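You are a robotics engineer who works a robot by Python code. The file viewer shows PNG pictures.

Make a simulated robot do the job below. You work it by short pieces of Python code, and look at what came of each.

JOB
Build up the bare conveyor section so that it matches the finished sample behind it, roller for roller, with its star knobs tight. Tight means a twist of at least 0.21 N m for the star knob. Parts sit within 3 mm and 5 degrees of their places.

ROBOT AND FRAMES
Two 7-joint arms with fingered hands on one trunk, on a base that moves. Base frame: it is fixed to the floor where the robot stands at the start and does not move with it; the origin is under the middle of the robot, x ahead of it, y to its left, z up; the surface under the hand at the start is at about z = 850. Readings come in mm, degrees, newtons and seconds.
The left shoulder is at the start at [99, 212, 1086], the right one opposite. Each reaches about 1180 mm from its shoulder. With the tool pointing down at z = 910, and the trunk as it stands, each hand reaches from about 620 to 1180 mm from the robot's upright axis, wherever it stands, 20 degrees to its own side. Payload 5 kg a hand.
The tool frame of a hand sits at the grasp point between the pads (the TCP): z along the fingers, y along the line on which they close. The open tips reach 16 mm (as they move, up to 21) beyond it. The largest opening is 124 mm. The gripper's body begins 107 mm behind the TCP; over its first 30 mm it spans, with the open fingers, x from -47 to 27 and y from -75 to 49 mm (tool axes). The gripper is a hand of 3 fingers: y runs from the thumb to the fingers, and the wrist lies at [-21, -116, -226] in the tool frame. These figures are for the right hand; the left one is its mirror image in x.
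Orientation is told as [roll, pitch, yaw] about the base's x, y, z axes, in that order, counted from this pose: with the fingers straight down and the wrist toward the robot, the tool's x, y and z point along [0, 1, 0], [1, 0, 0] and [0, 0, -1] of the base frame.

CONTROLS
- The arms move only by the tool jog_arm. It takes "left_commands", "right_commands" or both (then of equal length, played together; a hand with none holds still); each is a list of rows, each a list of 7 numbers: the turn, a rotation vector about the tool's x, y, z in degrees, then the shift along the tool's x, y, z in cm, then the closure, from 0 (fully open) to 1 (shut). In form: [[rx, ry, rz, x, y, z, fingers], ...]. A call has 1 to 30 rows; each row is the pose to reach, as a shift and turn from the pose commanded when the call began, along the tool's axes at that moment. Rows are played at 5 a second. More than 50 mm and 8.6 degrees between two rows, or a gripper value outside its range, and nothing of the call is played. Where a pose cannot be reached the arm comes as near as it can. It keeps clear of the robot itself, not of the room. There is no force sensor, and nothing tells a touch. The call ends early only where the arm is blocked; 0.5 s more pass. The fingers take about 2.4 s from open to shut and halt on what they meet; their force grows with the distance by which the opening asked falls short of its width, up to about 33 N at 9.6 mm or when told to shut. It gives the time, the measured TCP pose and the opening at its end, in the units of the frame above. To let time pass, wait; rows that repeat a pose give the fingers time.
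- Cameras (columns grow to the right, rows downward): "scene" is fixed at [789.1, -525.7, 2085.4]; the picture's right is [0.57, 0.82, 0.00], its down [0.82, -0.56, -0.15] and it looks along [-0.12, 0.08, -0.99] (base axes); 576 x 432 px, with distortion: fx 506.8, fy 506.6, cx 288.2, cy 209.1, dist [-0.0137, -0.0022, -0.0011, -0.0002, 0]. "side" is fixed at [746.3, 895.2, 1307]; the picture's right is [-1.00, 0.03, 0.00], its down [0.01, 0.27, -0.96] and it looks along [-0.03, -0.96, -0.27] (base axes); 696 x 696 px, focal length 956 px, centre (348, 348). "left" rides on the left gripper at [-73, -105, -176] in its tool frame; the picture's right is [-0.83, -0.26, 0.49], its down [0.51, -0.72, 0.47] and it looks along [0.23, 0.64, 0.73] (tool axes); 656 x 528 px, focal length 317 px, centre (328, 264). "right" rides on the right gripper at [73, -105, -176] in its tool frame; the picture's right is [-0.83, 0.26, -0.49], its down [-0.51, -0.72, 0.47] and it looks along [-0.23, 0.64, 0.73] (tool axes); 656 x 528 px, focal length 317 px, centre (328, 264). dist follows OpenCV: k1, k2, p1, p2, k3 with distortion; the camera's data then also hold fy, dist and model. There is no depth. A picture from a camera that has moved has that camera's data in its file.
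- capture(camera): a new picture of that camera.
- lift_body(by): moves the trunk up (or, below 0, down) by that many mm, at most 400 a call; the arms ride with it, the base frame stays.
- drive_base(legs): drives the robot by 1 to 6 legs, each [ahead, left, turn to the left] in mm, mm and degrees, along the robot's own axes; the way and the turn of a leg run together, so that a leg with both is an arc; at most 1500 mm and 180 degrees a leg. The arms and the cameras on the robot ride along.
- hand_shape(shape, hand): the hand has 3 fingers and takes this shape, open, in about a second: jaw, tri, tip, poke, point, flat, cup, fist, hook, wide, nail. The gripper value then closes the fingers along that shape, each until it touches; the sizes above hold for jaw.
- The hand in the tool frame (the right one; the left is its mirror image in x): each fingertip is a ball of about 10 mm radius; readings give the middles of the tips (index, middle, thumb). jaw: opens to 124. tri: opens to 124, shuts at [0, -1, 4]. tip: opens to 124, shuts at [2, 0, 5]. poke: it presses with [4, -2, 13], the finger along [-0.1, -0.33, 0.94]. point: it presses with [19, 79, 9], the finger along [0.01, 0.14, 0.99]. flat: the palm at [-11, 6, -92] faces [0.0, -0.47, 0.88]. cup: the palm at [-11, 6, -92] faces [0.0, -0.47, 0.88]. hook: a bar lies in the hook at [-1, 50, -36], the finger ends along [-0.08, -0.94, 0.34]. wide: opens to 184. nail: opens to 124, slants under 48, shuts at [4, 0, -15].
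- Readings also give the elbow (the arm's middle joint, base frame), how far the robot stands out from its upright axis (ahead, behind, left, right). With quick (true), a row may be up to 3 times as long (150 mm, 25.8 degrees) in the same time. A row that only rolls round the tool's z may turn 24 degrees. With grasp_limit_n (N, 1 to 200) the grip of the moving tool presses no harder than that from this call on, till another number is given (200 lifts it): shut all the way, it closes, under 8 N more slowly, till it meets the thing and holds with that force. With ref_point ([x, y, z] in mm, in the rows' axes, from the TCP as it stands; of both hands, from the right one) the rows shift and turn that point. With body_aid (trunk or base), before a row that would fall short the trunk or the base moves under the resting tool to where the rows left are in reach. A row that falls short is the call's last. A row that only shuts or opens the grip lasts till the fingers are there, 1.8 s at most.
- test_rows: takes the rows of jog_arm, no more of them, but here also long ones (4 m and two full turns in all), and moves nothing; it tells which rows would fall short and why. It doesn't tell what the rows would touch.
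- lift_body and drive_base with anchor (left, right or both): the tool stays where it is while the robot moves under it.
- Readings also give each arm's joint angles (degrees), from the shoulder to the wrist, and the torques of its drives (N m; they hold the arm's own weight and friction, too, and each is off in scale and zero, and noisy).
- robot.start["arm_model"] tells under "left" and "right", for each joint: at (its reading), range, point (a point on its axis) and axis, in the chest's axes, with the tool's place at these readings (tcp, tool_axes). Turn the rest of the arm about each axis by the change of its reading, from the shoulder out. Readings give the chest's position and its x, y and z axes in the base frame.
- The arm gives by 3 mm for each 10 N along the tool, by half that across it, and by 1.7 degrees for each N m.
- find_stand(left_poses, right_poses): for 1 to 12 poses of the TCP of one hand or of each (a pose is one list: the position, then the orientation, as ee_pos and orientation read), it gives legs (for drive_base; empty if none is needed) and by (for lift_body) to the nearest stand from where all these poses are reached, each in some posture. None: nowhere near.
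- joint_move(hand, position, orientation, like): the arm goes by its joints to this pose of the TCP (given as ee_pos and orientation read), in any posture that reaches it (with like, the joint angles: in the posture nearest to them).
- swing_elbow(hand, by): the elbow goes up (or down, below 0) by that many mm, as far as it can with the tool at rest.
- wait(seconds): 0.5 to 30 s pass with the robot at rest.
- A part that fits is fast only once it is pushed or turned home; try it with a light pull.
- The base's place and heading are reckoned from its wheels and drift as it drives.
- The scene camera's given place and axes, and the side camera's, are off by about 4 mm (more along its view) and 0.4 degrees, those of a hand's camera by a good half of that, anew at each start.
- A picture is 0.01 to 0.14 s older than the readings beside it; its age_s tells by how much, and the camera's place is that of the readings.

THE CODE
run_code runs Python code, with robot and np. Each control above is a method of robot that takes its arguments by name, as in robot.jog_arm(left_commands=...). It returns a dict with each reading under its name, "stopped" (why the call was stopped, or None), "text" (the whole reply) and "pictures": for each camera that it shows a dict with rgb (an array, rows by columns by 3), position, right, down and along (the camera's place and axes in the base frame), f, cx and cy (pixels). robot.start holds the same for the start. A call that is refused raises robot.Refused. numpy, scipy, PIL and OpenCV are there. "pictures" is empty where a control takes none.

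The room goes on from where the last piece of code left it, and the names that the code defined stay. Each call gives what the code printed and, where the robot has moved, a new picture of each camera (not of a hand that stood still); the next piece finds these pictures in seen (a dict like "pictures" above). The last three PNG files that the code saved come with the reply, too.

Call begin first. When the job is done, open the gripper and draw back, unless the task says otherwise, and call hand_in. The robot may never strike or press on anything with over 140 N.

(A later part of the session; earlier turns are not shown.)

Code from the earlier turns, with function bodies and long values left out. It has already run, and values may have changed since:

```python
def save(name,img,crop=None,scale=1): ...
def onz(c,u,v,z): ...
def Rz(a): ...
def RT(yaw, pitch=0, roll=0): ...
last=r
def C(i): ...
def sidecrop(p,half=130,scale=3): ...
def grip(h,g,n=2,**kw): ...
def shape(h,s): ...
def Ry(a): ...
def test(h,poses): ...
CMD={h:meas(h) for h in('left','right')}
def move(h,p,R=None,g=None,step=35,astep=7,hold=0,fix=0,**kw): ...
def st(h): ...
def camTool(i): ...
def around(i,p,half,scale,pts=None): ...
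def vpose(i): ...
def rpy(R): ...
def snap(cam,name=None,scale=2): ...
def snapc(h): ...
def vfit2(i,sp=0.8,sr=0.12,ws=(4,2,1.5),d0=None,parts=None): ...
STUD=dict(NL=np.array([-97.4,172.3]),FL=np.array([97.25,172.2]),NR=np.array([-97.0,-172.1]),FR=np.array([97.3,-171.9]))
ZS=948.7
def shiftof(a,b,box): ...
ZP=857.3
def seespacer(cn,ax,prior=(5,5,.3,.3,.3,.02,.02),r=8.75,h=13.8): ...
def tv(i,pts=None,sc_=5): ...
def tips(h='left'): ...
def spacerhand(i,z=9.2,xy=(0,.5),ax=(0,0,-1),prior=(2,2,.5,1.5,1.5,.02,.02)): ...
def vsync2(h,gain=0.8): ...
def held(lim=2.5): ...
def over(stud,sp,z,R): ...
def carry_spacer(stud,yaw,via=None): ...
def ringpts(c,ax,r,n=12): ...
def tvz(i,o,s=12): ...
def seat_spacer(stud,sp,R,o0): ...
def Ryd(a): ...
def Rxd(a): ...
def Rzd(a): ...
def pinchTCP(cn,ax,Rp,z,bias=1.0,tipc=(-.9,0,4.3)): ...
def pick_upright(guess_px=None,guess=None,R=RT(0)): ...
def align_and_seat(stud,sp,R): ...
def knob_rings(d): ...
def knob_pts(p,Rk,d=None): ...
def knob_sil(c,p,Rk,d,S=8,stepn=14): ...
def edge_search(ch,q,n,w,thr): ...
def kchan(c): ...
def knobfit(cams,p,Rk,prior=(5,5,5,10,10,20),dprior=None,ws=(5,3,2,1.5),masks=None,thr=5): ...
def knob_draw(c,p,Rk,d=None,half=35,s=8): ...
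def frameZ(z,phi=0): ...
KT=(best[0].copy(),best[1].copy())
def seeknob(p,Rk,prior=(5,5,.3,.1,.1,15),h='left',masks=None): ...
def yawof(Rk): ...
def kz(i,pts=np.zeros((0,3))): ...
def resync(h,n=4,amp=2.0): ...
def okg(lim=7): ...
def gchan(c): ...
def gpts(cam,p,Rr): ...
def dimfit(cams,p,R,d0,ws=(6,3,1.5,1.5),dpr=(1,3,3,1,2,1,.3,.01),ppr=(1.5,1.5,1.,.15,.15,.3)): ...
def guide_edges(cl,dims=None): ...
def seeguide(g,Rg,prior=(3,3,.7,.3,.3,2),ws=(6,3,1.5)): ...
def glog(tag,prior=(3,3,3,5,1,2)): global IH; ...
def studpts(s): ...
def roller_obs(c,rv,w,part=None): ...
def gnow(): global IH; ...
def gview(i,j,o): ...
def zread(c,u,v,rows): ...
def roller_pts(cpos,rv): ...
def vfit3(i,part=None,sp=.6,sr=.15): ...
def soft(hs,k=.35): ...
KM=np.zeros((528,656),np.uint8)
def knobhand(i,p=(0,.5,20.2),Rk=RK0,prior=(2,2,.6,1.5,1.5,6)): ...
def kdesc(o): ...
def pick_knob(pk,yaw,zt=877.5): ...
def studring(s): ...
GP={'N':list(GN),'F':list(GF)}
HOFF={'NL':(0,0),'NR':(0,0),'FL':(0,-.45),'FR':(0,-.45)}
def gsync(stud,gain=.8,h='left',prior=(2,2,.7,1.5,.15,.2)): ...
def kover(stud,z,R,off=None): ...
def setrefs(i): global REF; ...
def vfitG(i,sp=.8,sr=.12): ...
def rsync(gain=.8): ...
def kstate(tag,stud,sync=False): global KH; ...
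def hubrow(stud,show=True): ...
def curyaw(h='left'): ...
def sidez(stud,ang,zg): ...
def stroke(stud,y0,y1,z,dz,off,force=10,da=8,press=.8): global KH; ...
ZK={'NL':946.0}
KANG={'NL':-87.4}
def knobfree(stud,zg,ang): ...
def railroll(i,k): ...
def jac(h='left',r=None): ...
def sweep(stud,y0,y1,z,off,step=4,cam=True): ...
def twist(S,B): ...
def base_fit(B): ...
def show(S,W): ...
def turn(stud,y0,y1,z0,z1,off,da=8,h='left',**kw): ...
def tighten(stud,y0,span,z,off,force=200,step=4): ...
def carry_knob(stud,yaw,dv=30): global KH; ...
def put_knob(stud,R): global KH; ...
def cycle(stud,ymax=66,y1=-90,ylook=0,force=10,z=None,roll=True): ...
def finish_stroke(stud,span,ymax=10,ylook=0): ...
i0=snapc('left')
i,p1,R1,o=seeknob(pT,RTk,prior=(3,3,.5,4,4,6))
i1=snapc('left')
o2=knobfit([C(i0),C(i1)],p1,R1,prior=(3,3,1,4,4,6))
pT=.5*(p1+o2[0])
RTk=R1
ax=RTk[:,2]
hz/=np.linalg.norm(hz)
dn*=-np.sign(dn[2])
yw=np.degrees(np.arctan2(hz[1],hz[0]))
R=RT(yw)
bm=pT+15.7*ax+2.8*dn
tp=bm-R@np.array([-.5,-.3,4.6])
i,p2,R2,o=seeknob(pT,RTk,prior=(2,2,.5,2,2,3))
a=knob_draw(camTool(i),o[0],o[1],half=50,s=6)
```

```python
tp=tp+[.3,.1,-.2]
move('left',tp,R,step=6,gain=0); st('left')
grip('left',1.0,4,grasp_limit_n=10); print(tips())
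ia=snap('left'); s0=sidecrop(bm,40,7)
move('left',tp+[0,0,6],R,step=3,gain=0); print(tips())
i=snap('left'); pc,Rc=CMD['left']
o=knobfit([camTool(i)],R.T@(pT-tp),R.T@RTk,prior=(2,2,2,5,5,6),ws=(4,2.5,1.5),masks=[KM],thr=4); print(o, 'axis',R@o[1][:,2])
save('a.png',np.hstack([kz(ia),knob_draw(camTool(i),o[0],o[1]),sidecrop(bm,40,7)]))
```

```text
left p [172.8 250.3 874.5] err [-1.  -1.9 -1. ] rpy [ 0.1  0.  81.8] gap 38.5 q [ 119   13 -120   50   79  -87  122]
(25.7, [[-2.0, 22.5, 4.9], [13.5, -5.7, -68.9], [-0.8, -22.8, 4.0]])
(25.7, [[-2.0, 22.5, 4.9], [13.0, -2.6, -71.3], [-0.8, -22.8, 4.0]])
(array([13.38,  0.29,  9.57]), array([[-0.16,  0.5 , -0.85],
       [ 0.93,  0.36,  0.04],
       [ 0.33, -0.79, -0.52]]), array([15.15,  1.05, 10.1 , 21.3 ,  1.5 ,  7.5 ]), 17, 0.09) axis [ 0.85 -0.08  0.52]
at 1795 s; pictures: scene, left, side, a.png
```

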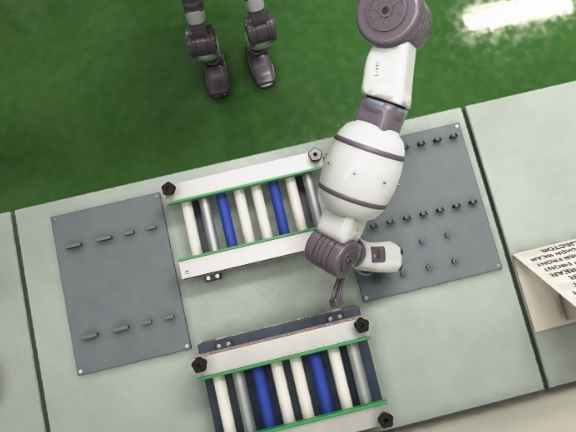

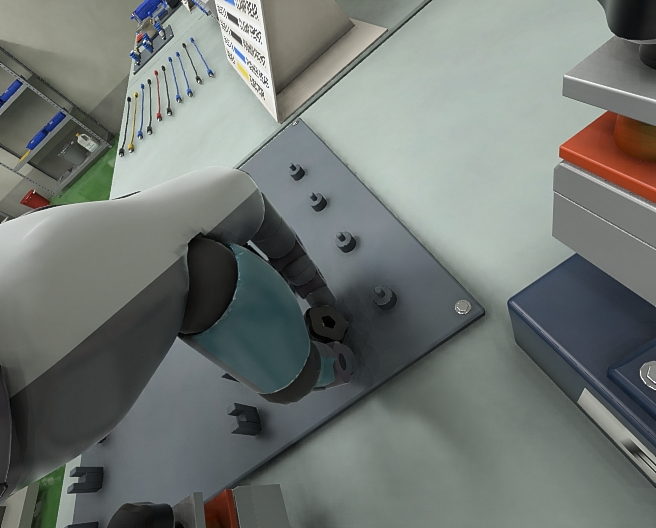

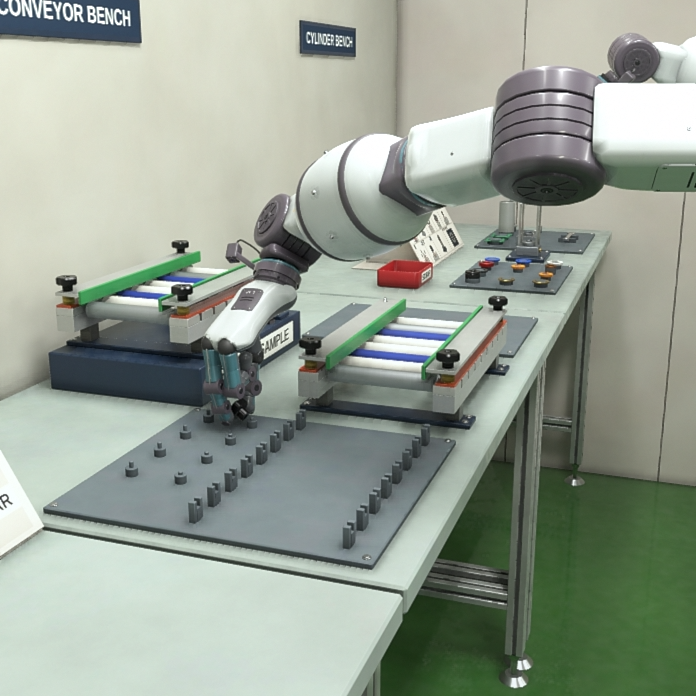

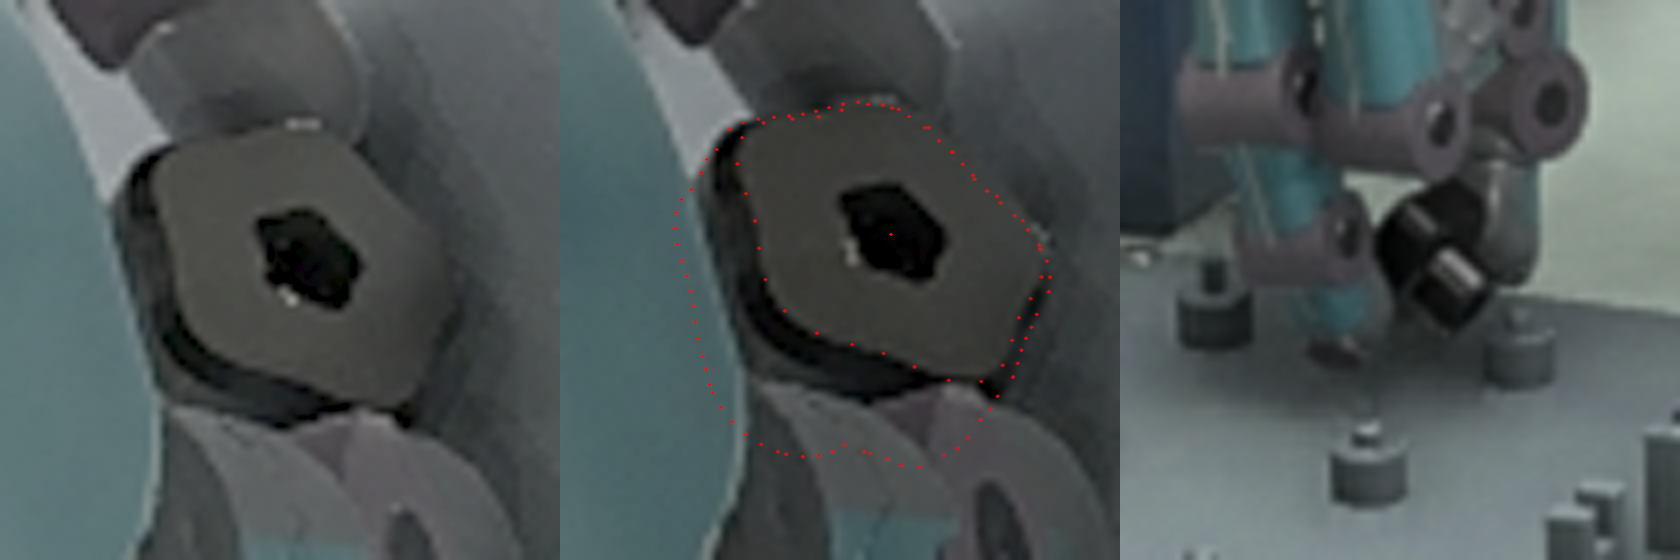

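```python
KP=o
move('left',tp+[0,0,35],R,step=6); okg(20)
move('left',[165,340,912],R,step=12); okg(20)
move('left',[20,380,912],RT(15),step=10,astep=4); okg(20); st('left')
i=snapc('left'); o=knobfit([camTool(i)],KP[0],KP[1],prior=(2,2,2,5,5,6),ws=(4,2.5,1.5),masks=[KM],thr=4); print(o[0],o[1][:,2],o[3:])
j=snap('side'); pv,Rv=vpose(i)
save('a.png',np.hstack([knob_draw(camTool(i),o[0],o[1]),knob_draw(C(j),pv+Rv@o[0],Rv@o[1])]))
```

```text
gap 25.7; gap 25.8; gap 25.7; left p [ 20.1 381.1 912. ] err [0.1 0.9 0. ] rpy [ 0.   0.  14.8] gap 25.7 q [ 132   55 -124  103   54  -54   80]
[12.66  0.63  9.69] [-0.82  0.01 -0.57] (35, 0.07)
at 1802 s; pictures: scene, left, side, a.png
```

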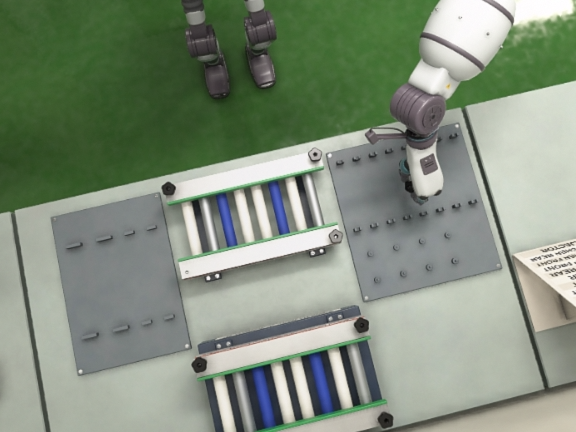

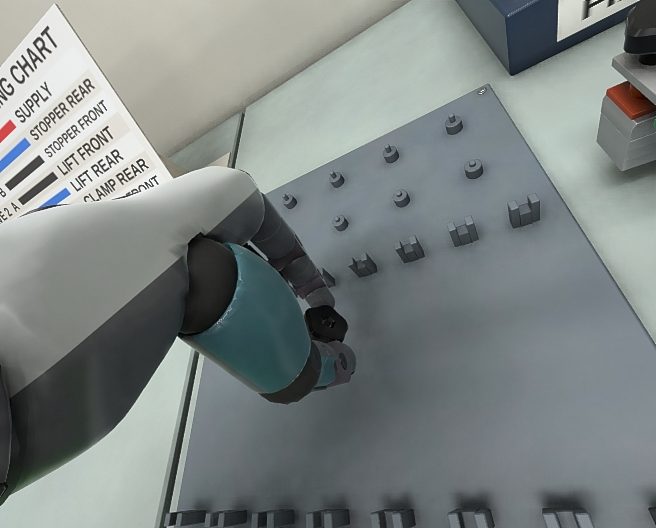

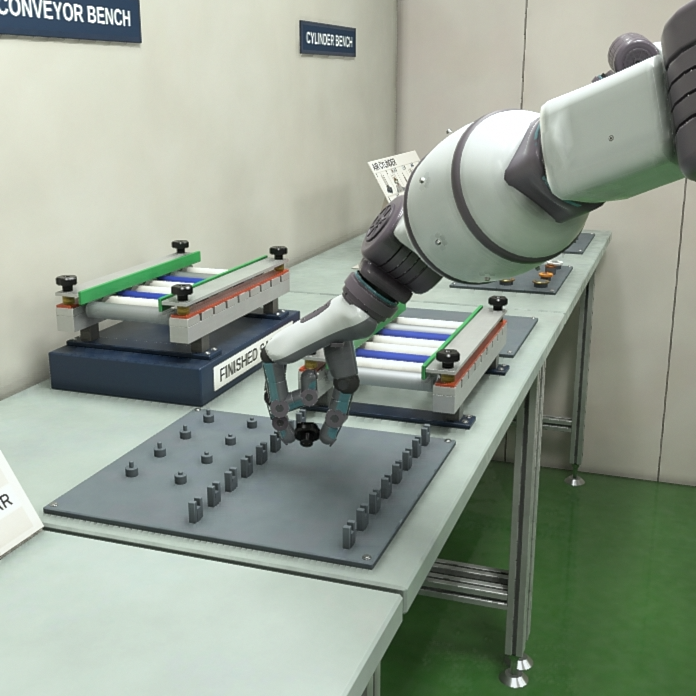

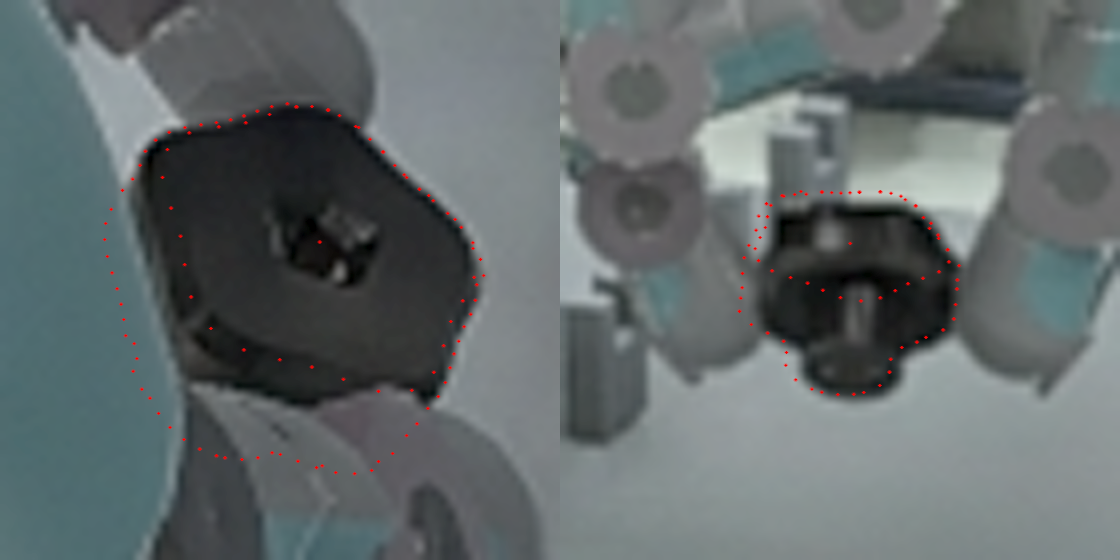

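```python
KP=o; R=RT(15)@Ry(-55)
print(test('left',[([20,380,905],RT(15)@Ry(-30)),([20,380,895],R),([20,380,872],R)]))
move('left',[20,380,897],R,step=10,astep=3); okg(20); st('left'); print(last['left_elbow'])
i=snapc('left'); o=knobfit([camTool(i)],KP[0],KP[1],prior=(2,2,2,5,5,6),ws=(4,2.5,1.5),masks=[KM],thr=4); pv,Rv=vpose(i); print(o[0],o[1][:,2],o[3:],'bottom',pv+Rv@o[0],'axis',Rv@o[1][:,2])
j=snap('side')
save('a.png',np.hstack([knob_draw(camTool(i),o[0],o[1]),knob_draw(C(j),pv+Rv@o[0],Rv@o[1])]))
```

```text
every row is in reach
left fingertips at the last pose, as now bent (base frame): [[785.0, -158.0, 870.0], [766.0, -85.0, 901.0], [739.0, -152.0, 870.0]]
gap 25.5; left p [ 20.4 380.  896.3] err [ 0.3  0.  -0.6] rpy [-54.8  -0.1  14.9] gap 25.5 q [ 129   64 -137   95   73   10   85]
[408.7, 304.3, 1271.0]
[13.24  1.05  9.07] [-0.82 -0.03 -0.57] (35, 0.11) bottom [ 20.73 380.2  880.73] axis [-0.02 -0.01  1.  ]
at 1806 s; pictures: scene, left, side, a.png
```

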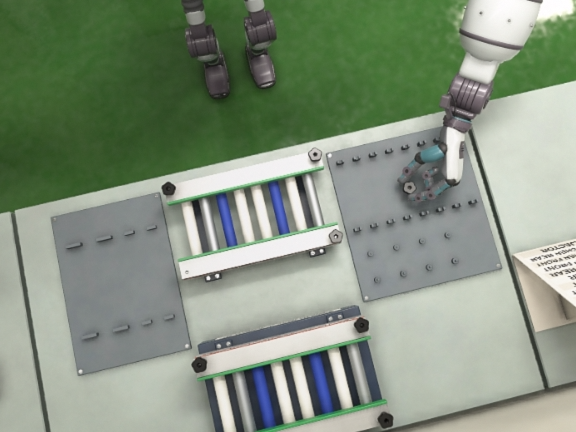

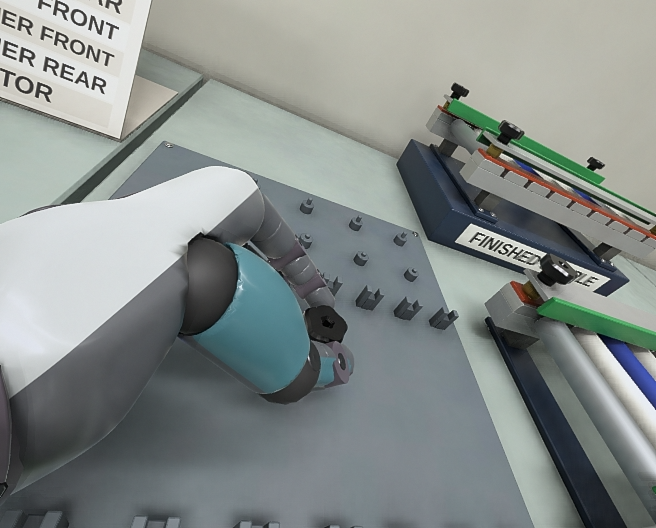

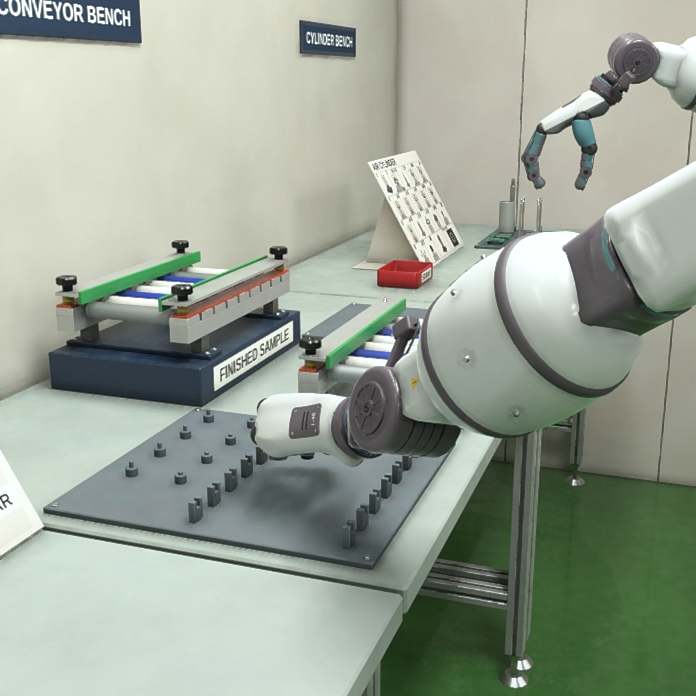

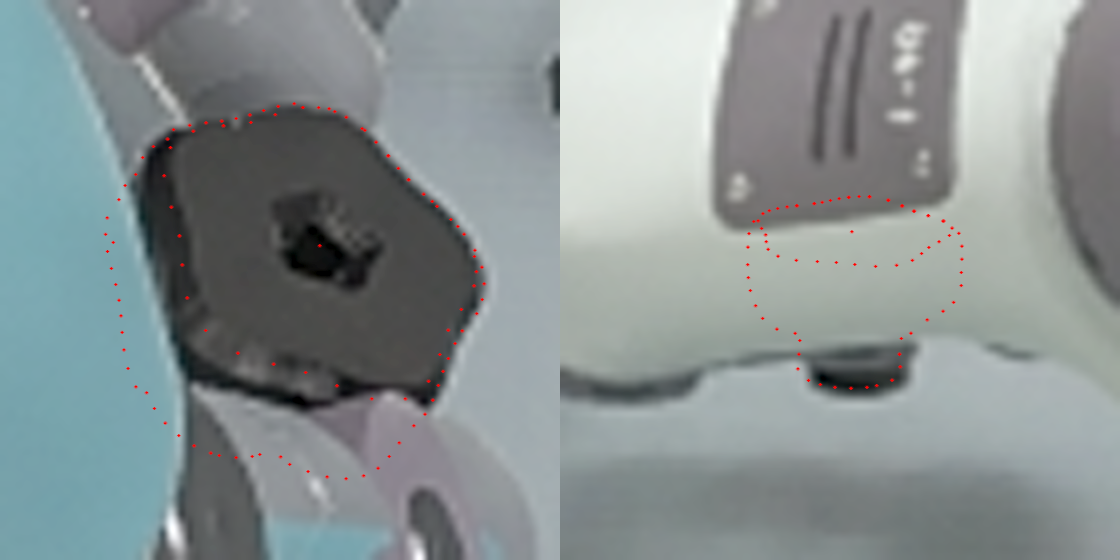

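```python
move('left',[20,380,880],R,step=6); okg(20)
move('left',[20,380,873.4],R,step=2.5,gain=0); st('left')
i=snapc('left'); o=knobfit([camTool(i)],o[0],o[1],prior=(2,2,2,5,5,6),ws=(4,2.5,1.5),masks=[KM],thr=4); pv,Rv=vpose(i); print('bottom',pv+Rv@o[0],'axis',Rv@o[1][:,2],yawof(Rv@o[1]))
pk=pv+Rv@o[0]; yk=yawof(Rv@o[1]); a=knob_draw(camTool(i),o[0],o[1])
grip('left',0.74,3); grip('left',0.62,2)
move('left',[20,384,915],R,step=8)
move('left',[20,410,935],RT(10),step=15,astep=5); st('left')
i,pk,Rk,o=seeknob([pk[0],pk[1],ZP],Rz(yk),prior=(5,5,.3,2,2,15)); print(pk,yawof(Rk),Rk[:,2],o[3:])
save('a.png',np.hstack([a,knob_draw(camTool(i),o[0],o[1]),sidecrop(pk,40,7)]))
```

```text
gap 26.1; left p [ 18.6 379.8 875.7] err [-1.4 -0.2  2.3] rpy [-54.9  -0.2  14.9] gap 24.9 q [ 119   65 -127   94   65    8   89]
bottom [ 20.87 379.36 858.04] axis [-0.   -0.04  1.  ] -2.5045093402684775
left p [ 19.8 409.5 933. ] err [-0.2 -0.4 -1.7] rpy [-0.2 -0.1 10. ] gap 45.2 q [ 134   58 -124  102   58  -50   70]
[ 19.71 380.29 857.38] -3.0452844155592786 [-0.01 -0.    1.  ] (66, 0.22)
at 1816 s; pictures: scene, left, side, a.png
```

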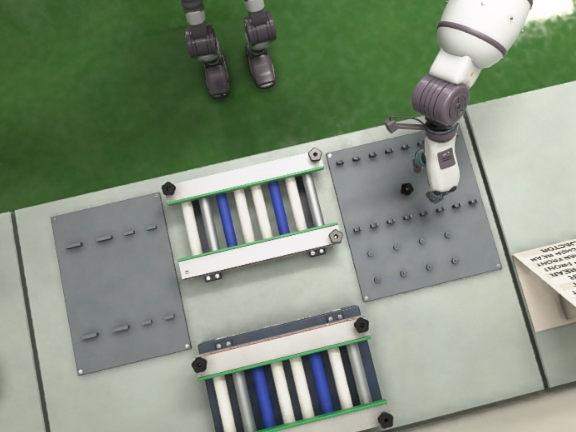

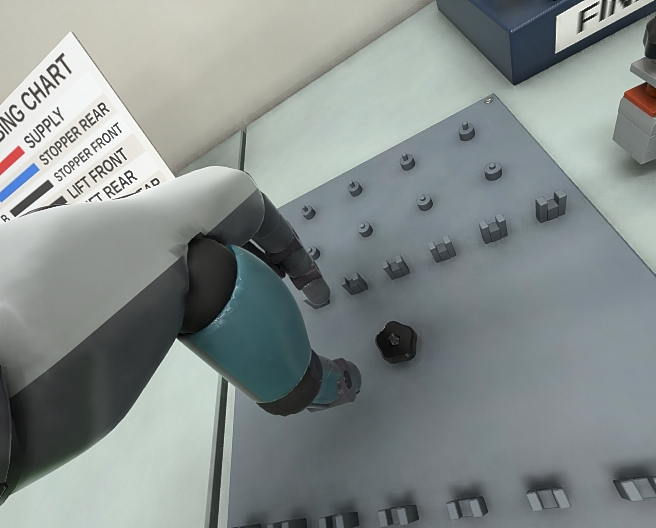

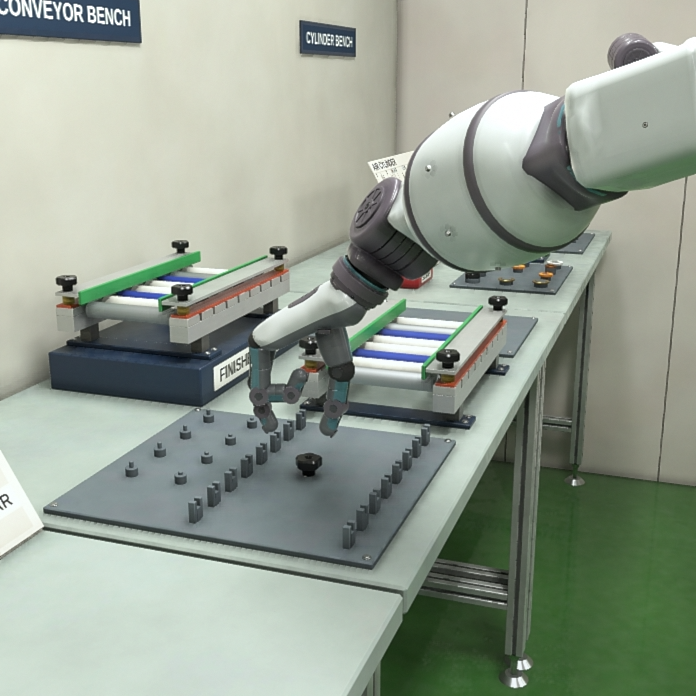

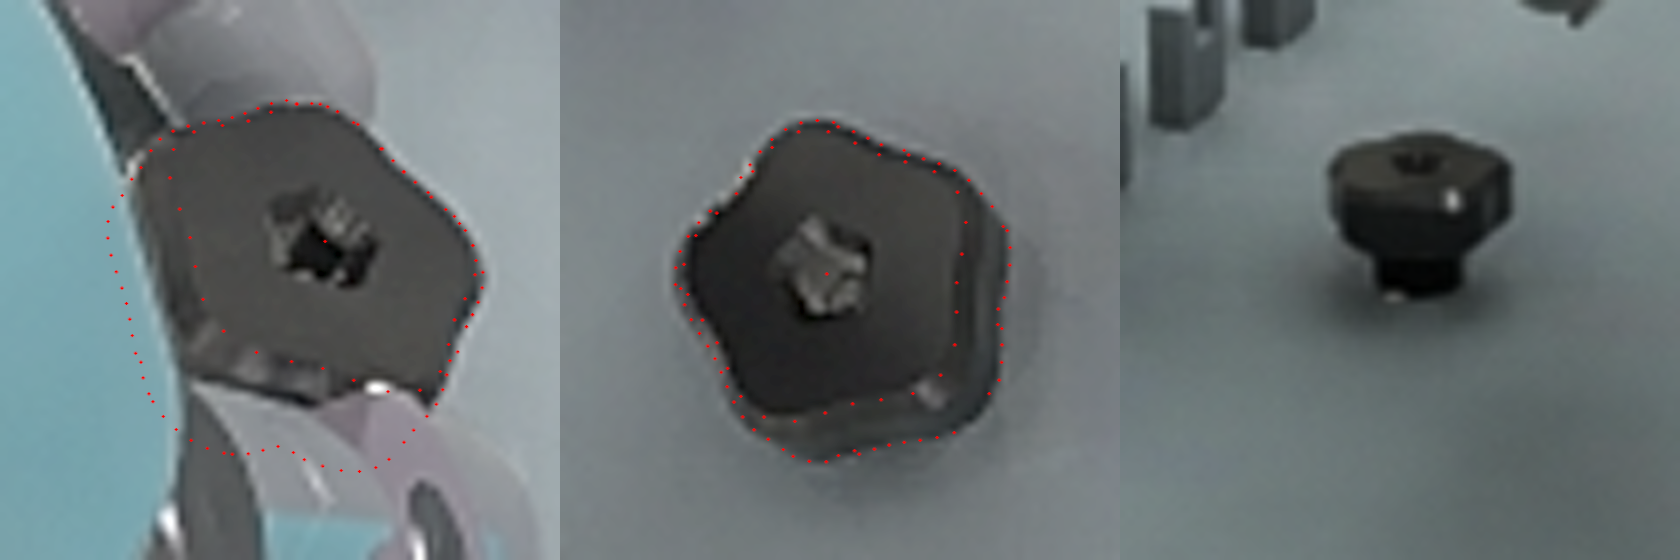

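```python
move('left',[15,410,955],RT(0),step=15)
shape('left','tri'); grip('left',0.70,4)
i,o,a=pick_knob(pk[:2],yawof(Rk)); KH=o; save('a.png',a)
p=CMD['left'][0]; move('left',[p[0],p[1],915],RT(0),step=10); okg(20)
stud='FR'
print(test('left',[([20,380,1015],RT(0)),([60,0,1015],RT(0))]+[([*STUD[stud],964],RT(y)) for y in (0,-45,-92,0,58)]))
```

```text
[ 20.48 379.55 857.36] -2.77381258163933 (67, 0.18)
left p [ 21.3 380.1 877.6] err [1.  0.6 0.1] rpy [ 0.1  0.2 -3. ] gap 37.2 q [ 127   57 -121  100   58  -42   59]
(24.1, [[-12.8, 18.8, 4.9], [11.8, 20.1, 4.6], [-0.4, -24.8, 2.7]])
(23.1, [[-12.8, 18.8, 4.9], [11.8, 20.1, 4.6], [-0.4, -24.8, 2.7]])
bottom [-0.21 -0.89 20.35] head [-0.13 -0.72  4.66] tilt [0.3 0.6] spin 0.0 n 38 e 0.17
gap 22.7; every row is in reach
left fingertips at the last pose, as now bent (base frame): [[664.0, -692.0, 959.0], [649.0, -671.0, 960.0], [622.0, -709.0, 961.0]]
at 1828 s; pictures: scene, left, side, a.png
```

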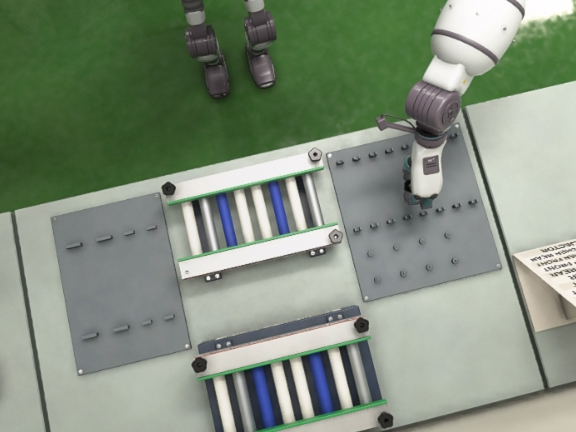

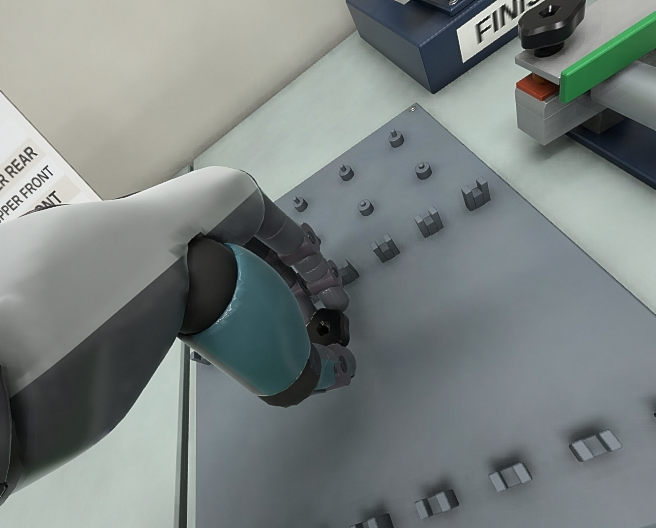

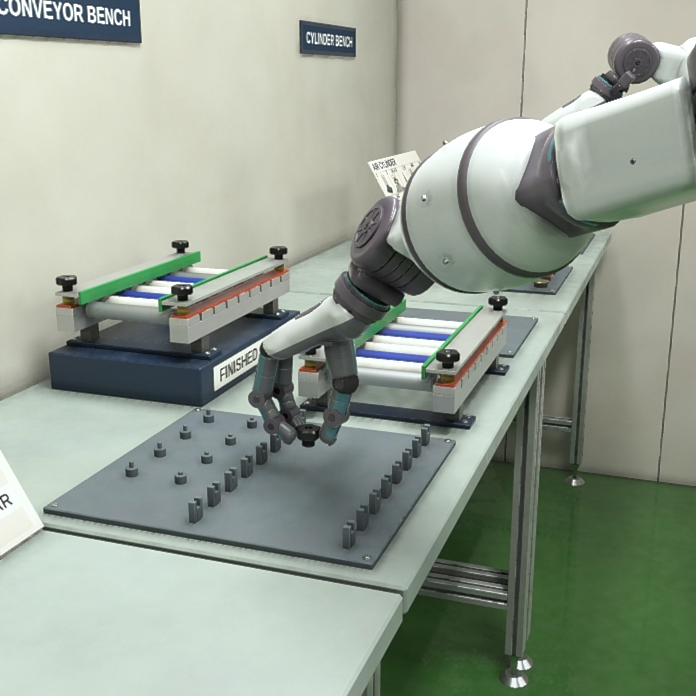

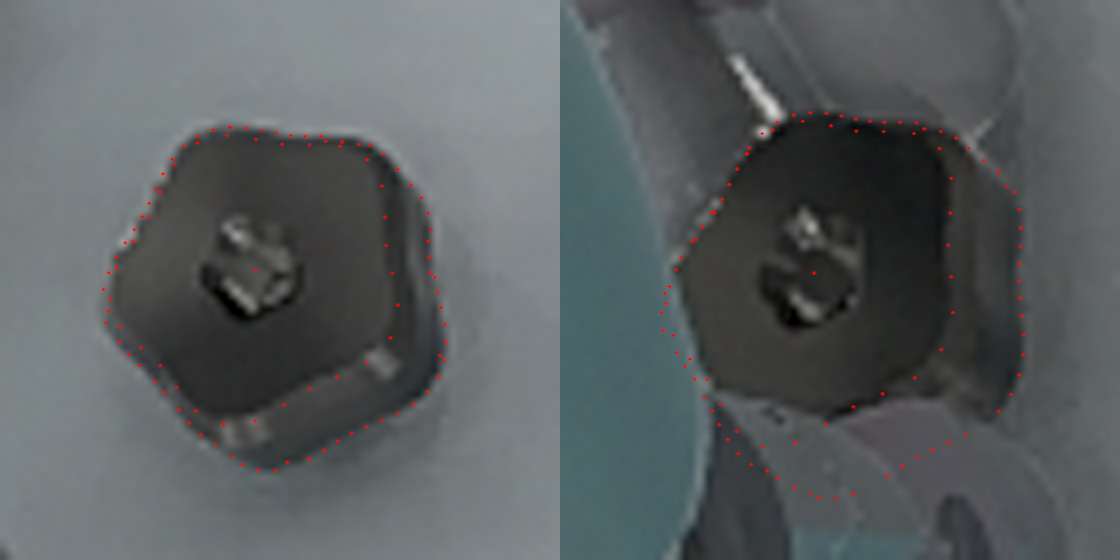

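```python
i=carry_knob(stud,0); R=RT(0); st('left')
print(GP['F'][0],GP['N'][0])
i=gsync(stud); setrefs(i)
save('a.png',around(i,np.array([*STUD[stud],ZS]),40,8,studring(STUD[stud])))
```

```text
gap 22.7; gap 23.8; bottom [-0.23 -0.6  20.37] head [-0.13 -0.38  4.68] tilt [0.3 0.8] spin 2.2 n 37 e 0.19
left p [  98.6 -140.9  980.2] err [1.1 0.8 0.2] rpy [-0.1  0.  -0.1] gap 23.2 q [ 125    3 -109   71   67  -63   78]
[ 97.93   0.63 942.87] [-97.77  -0.54 943.08]
gsync FR vis-cmd [1.23 1.56 0.29] hole z 942.5 roll 0.8 (103, 0.08)
ref N [-97.77  -0.54 943.08] -0.7 (0, nan)
ref F [ 97.45   0.52 942.7 ] 0.8 (102, 0.1)
at 1835 s; pictures: scene, left, side, a.png
```

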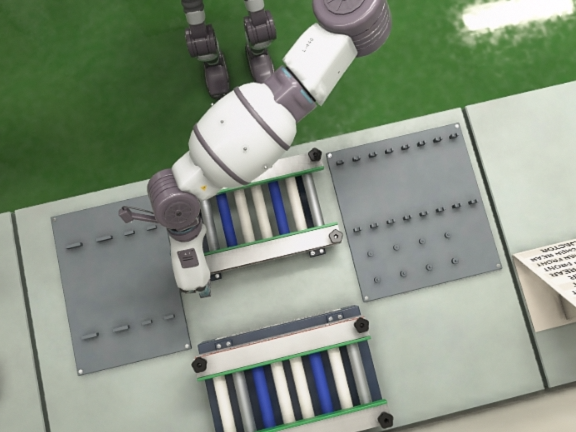

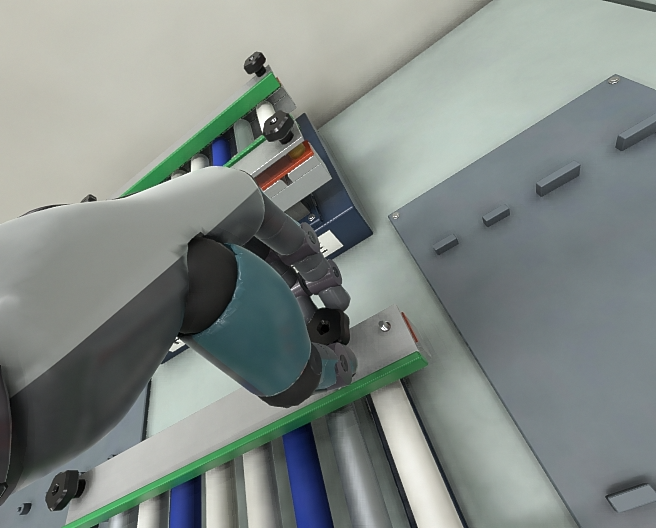

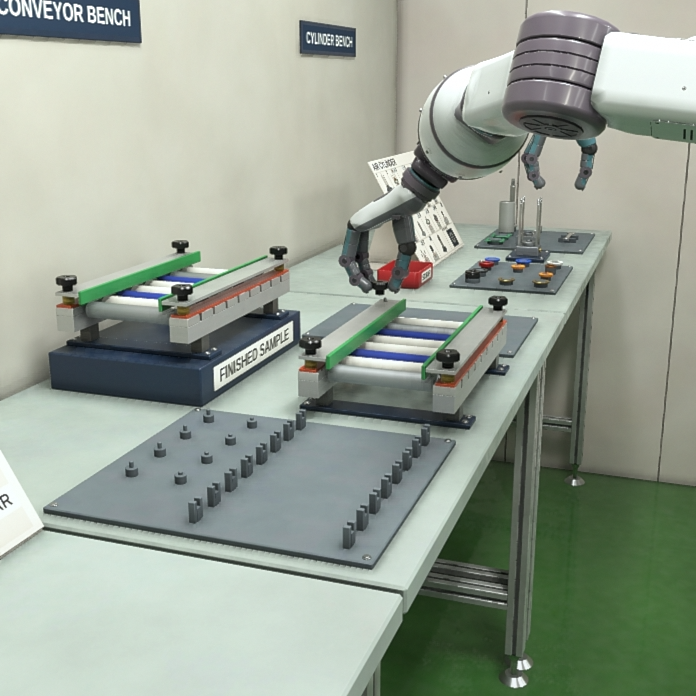

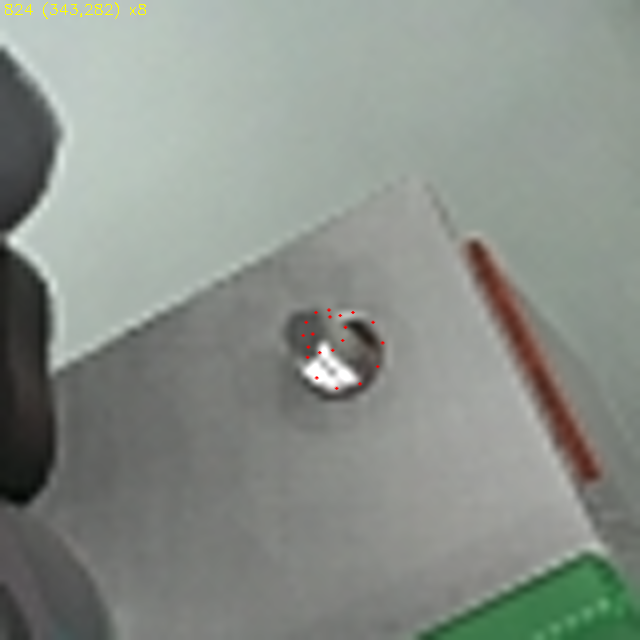

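```python
print(HOFF, onz(C(i),380.75,323.0,ZS), onz(C(i),343+336/8-.5,282+356/8-.5,942.5))
def zoomstud(i,s,half=14,sc=20):
    return around(i,np.array([*s,946]),half,sc,np.vstack([studring(s)[:10],[[*s,ZS]]]))
ims=[zoomstud(i,STUD[stud])]; II=[i]
s=STUD[stud]
for p,y in (([s[0],s[1]+28,976],0),([s[0]-10,s[1]+26,976],-20)):
    move('left',p,RT(y),step=10,astep=4); i=snapc('left'); vfitG(i); II.append(i); ims.append(zoomstud(i,s))
save('a.png',np.hstack(ims))
```

```text
{'NL': (0, 0), 'NR': (0, 0), 'FL': (0, -0.45), 'FR': (0, -0.45)} [  98.09 -170.34  948.7 ] [  97.75 -170.71  942.5 ]
at 1837 s; pictures: scene, left, side, a.png
```

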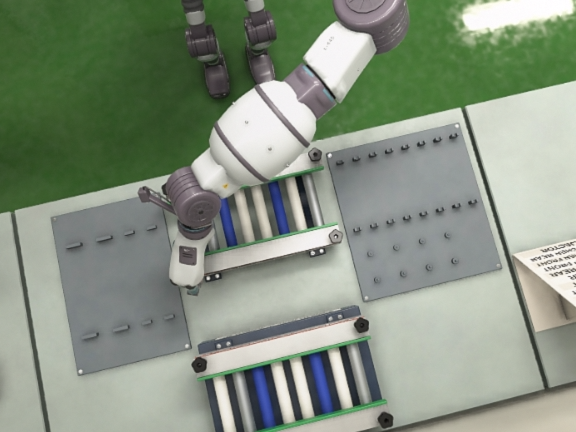

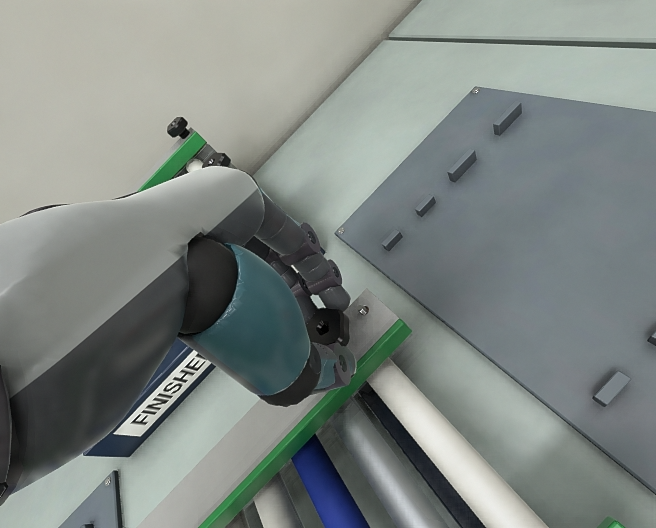

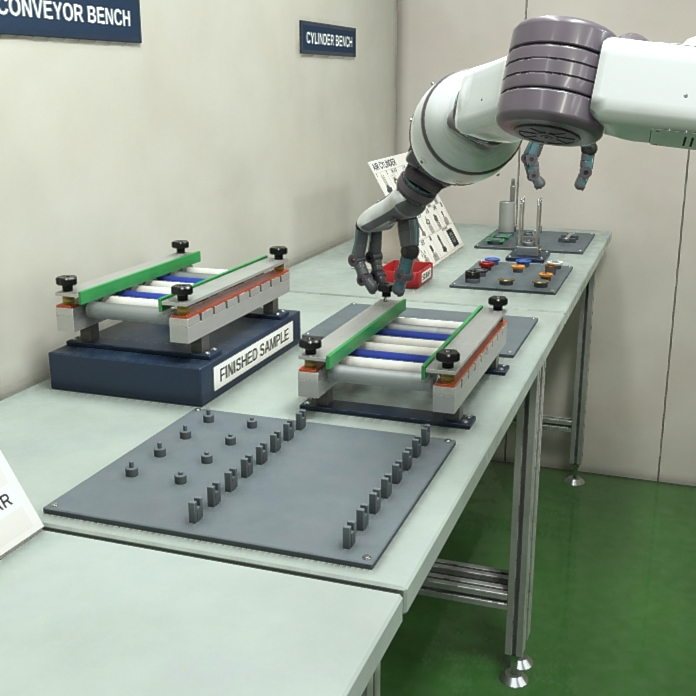

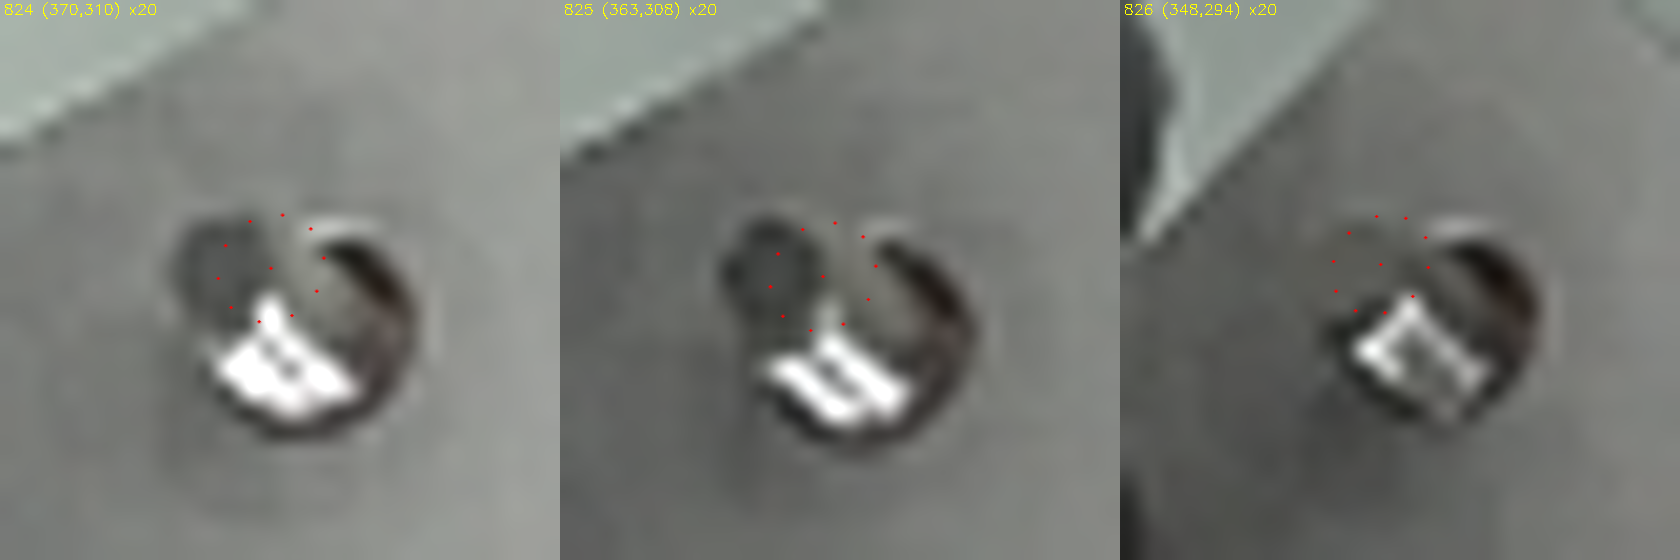

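```python
e=np.mean([onz(C(II[0]),380.6,323.1,ZS),onz(C(II[1]),373.1,321.1,ZS)],0)-[*s,ZS]; print(e,onz(C(II[1]),373.1,321.1,ZS))
REF=[(p-e,Rr) for p,Rr in REF]; GP['F']=[REF[0][0],REF[0][1]]
CMD['left']=(CMD['left'][0]-e,CMD['left'][1])
move('left',[s[0],s[1]+26,976],RT(0),step=10,astep=4); i=rsync(); b=zoomstud(i,s)
save('b.png',b)
off,a=put_knob(stud,RT(0)); save('a.png',a); print(off)
```

```text
[0.94 1.66 0.  ] [  98.41 -170.26  948.7 ]
rsync vis-cmd [0.07 0.25 0.46] 102
rsync vis-cmd [ 0.75  0.97 -0.05] 86
bottom [ 0.19 -0.51 20.33] head [ 0.18 -0.37  4.63] tilt [-0.   0.5] spin 1.4 n 37 e 0.21 err [0.89 1.34 3.42]
rsync vis-cmd [-0.66  0.46  0.24] 84
bottom [ 0.22 -0.51 20.31] head [ 0.16 -0.4   4.61] tilt [-0.2  0.4] spin 1.0 n 37 e 0.21 err [-0.64  0.43  3.73]
rsync vis-cmd [-0.75  0.4   0.24] 82
bottom [ 0.14 -0.41 20.31] head [ 0.07 -0.26  4.61] tilt [-0.3  0.5] spin 1.7 n 38 e 0.16 err [-0.62  0.28  2.73]
969.5 cmd z 969.5 meas [  98.7 -173.9  970.7] vis [  98.  -172.1  970. ] knob [ 0.27 -0.08  1.02] bottom [ 0.16 -0.44 20.31] head [ 0.06 -0.24  4.61] tilt [-0.4  0.7] spin 1.9 n 38 e 0.14 gap 21.8 tq [59.37, 2.03, 16.5, -7.39, -0.92, 0.15, -0.06]
shift px 0.04
967 cmd z 967.0 meas [  98.5 -172.7  966.3] vis [  97.5 -171.3  967.3] knob [-0.38  0.99 -1.77] bottom [ 0.43 -0.62 20.32] head [ 0.3  -0.4   4.62] tilt [-0.5  0.8] spin 1.1 n 38 e 0.17 gap 21.8 tq [55.79, -0.58, 16.37, -6.19, -0.87, 0.94, 0.0]
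shift px 0.4
965 cmd z 965.0 meas [  98.6 -172.7  966. ] vis [  98.  -171.1  966. ] knob [ 0.21  1.39 -2.93] bottom [ 0.67 -0.49 20.21] head [ 0.49 -0.31  4.52] tilt [-0.7  0.7] spin 1.5 n 38 e 0.13 gap 22.1 tq [53.71, 0.91, 18.09, -6.96, -0.84, 0.74, 0.02]
shift px 0.63
[ 0.14 -0.41 20.31]
at 1845 s; pictures: scene, left, side, b.png, a.png
```

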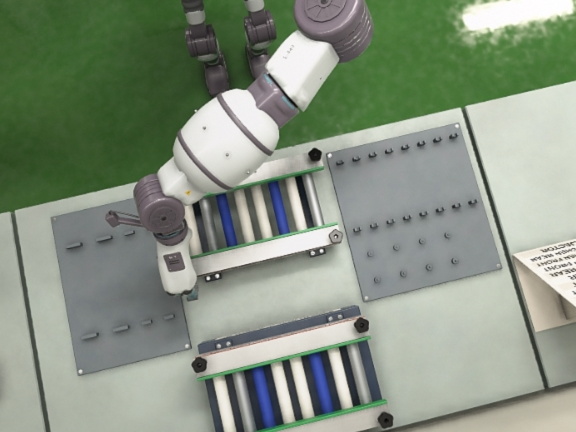

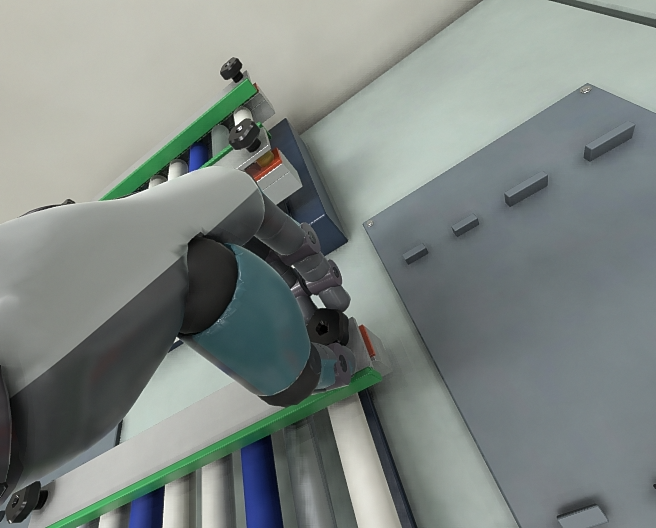

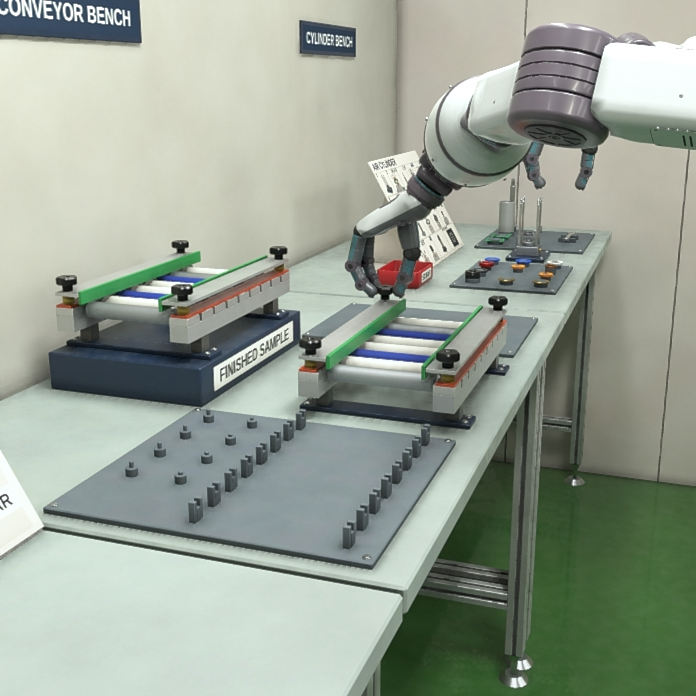

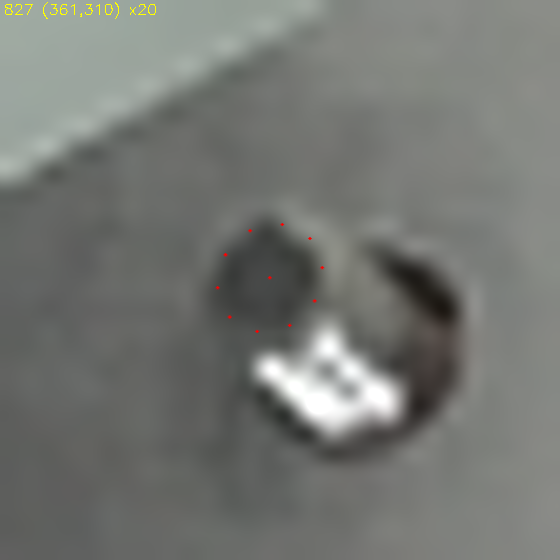

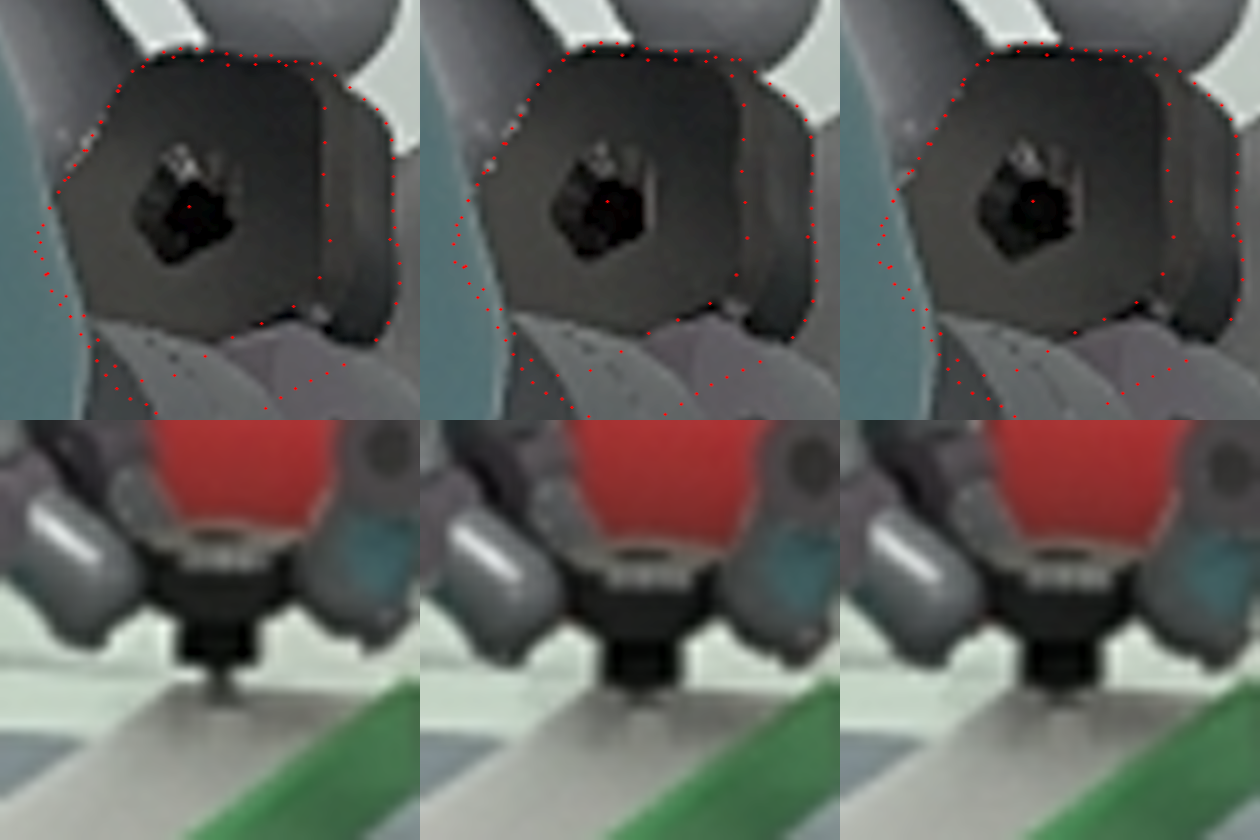

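```python
off=np.array([.6,.2,0])
turn(stud,0,-90,964.8,964.5,off,da=6); st('left')
i=snap('left'); o=knobhand(i,KH[0],KH[1],prior=(2,2,.8,1.5,1.5,10)); print(kdesc(o))
move('left',kover(stud,965.5,RT(-90),off),RT(-90),step=2,gain=0)
grip('left',0.66,3)
turn(stud,-90,0,965.5,965.5,off)
i,o=knobfree(stud,945.7,-88); KANG[stud]=yawof(o[1]); ZK[stud]=o[0][2]
print(vpose(i)[0]-CMD['left'][0])
print(test('left',[(kover(stud,964,RT(y),off),RT(y)) for y in (30,58,66)]))
save('a.png',np.hstack([knob_draw(C(i),o[0],o[1]),sidecrop(np.array([*STUD[stud],950]),28,10)]))
```

```text
left p [  96.6 -172.1  964.8] err [-0.1 -0.4  0.3] rpy [ -0.   -0.1 -90. ] gap 22.5 q [111  -1 -85  41 112 -65 -55]
bottom [ 0.9  -0.51 20.23] head [ 0.83 -0.4   4.53] tilt [-0.3  0.4] spin 1.7 n 36 e 0.13
knob [ -0.38   0.96 946.38] ang -90.0 (34, 0.15)
[-0.44 -0.35  0.4 ]
every row is in reach
left fingertips at the last pose, as now bent (base frame): [[674.0, -680.0, 959.0], [656.0, -662.0, 959.0], [621.0, -716.0, 961.0]]
at 1854 s; pictures: scene, left, side, a.png
```

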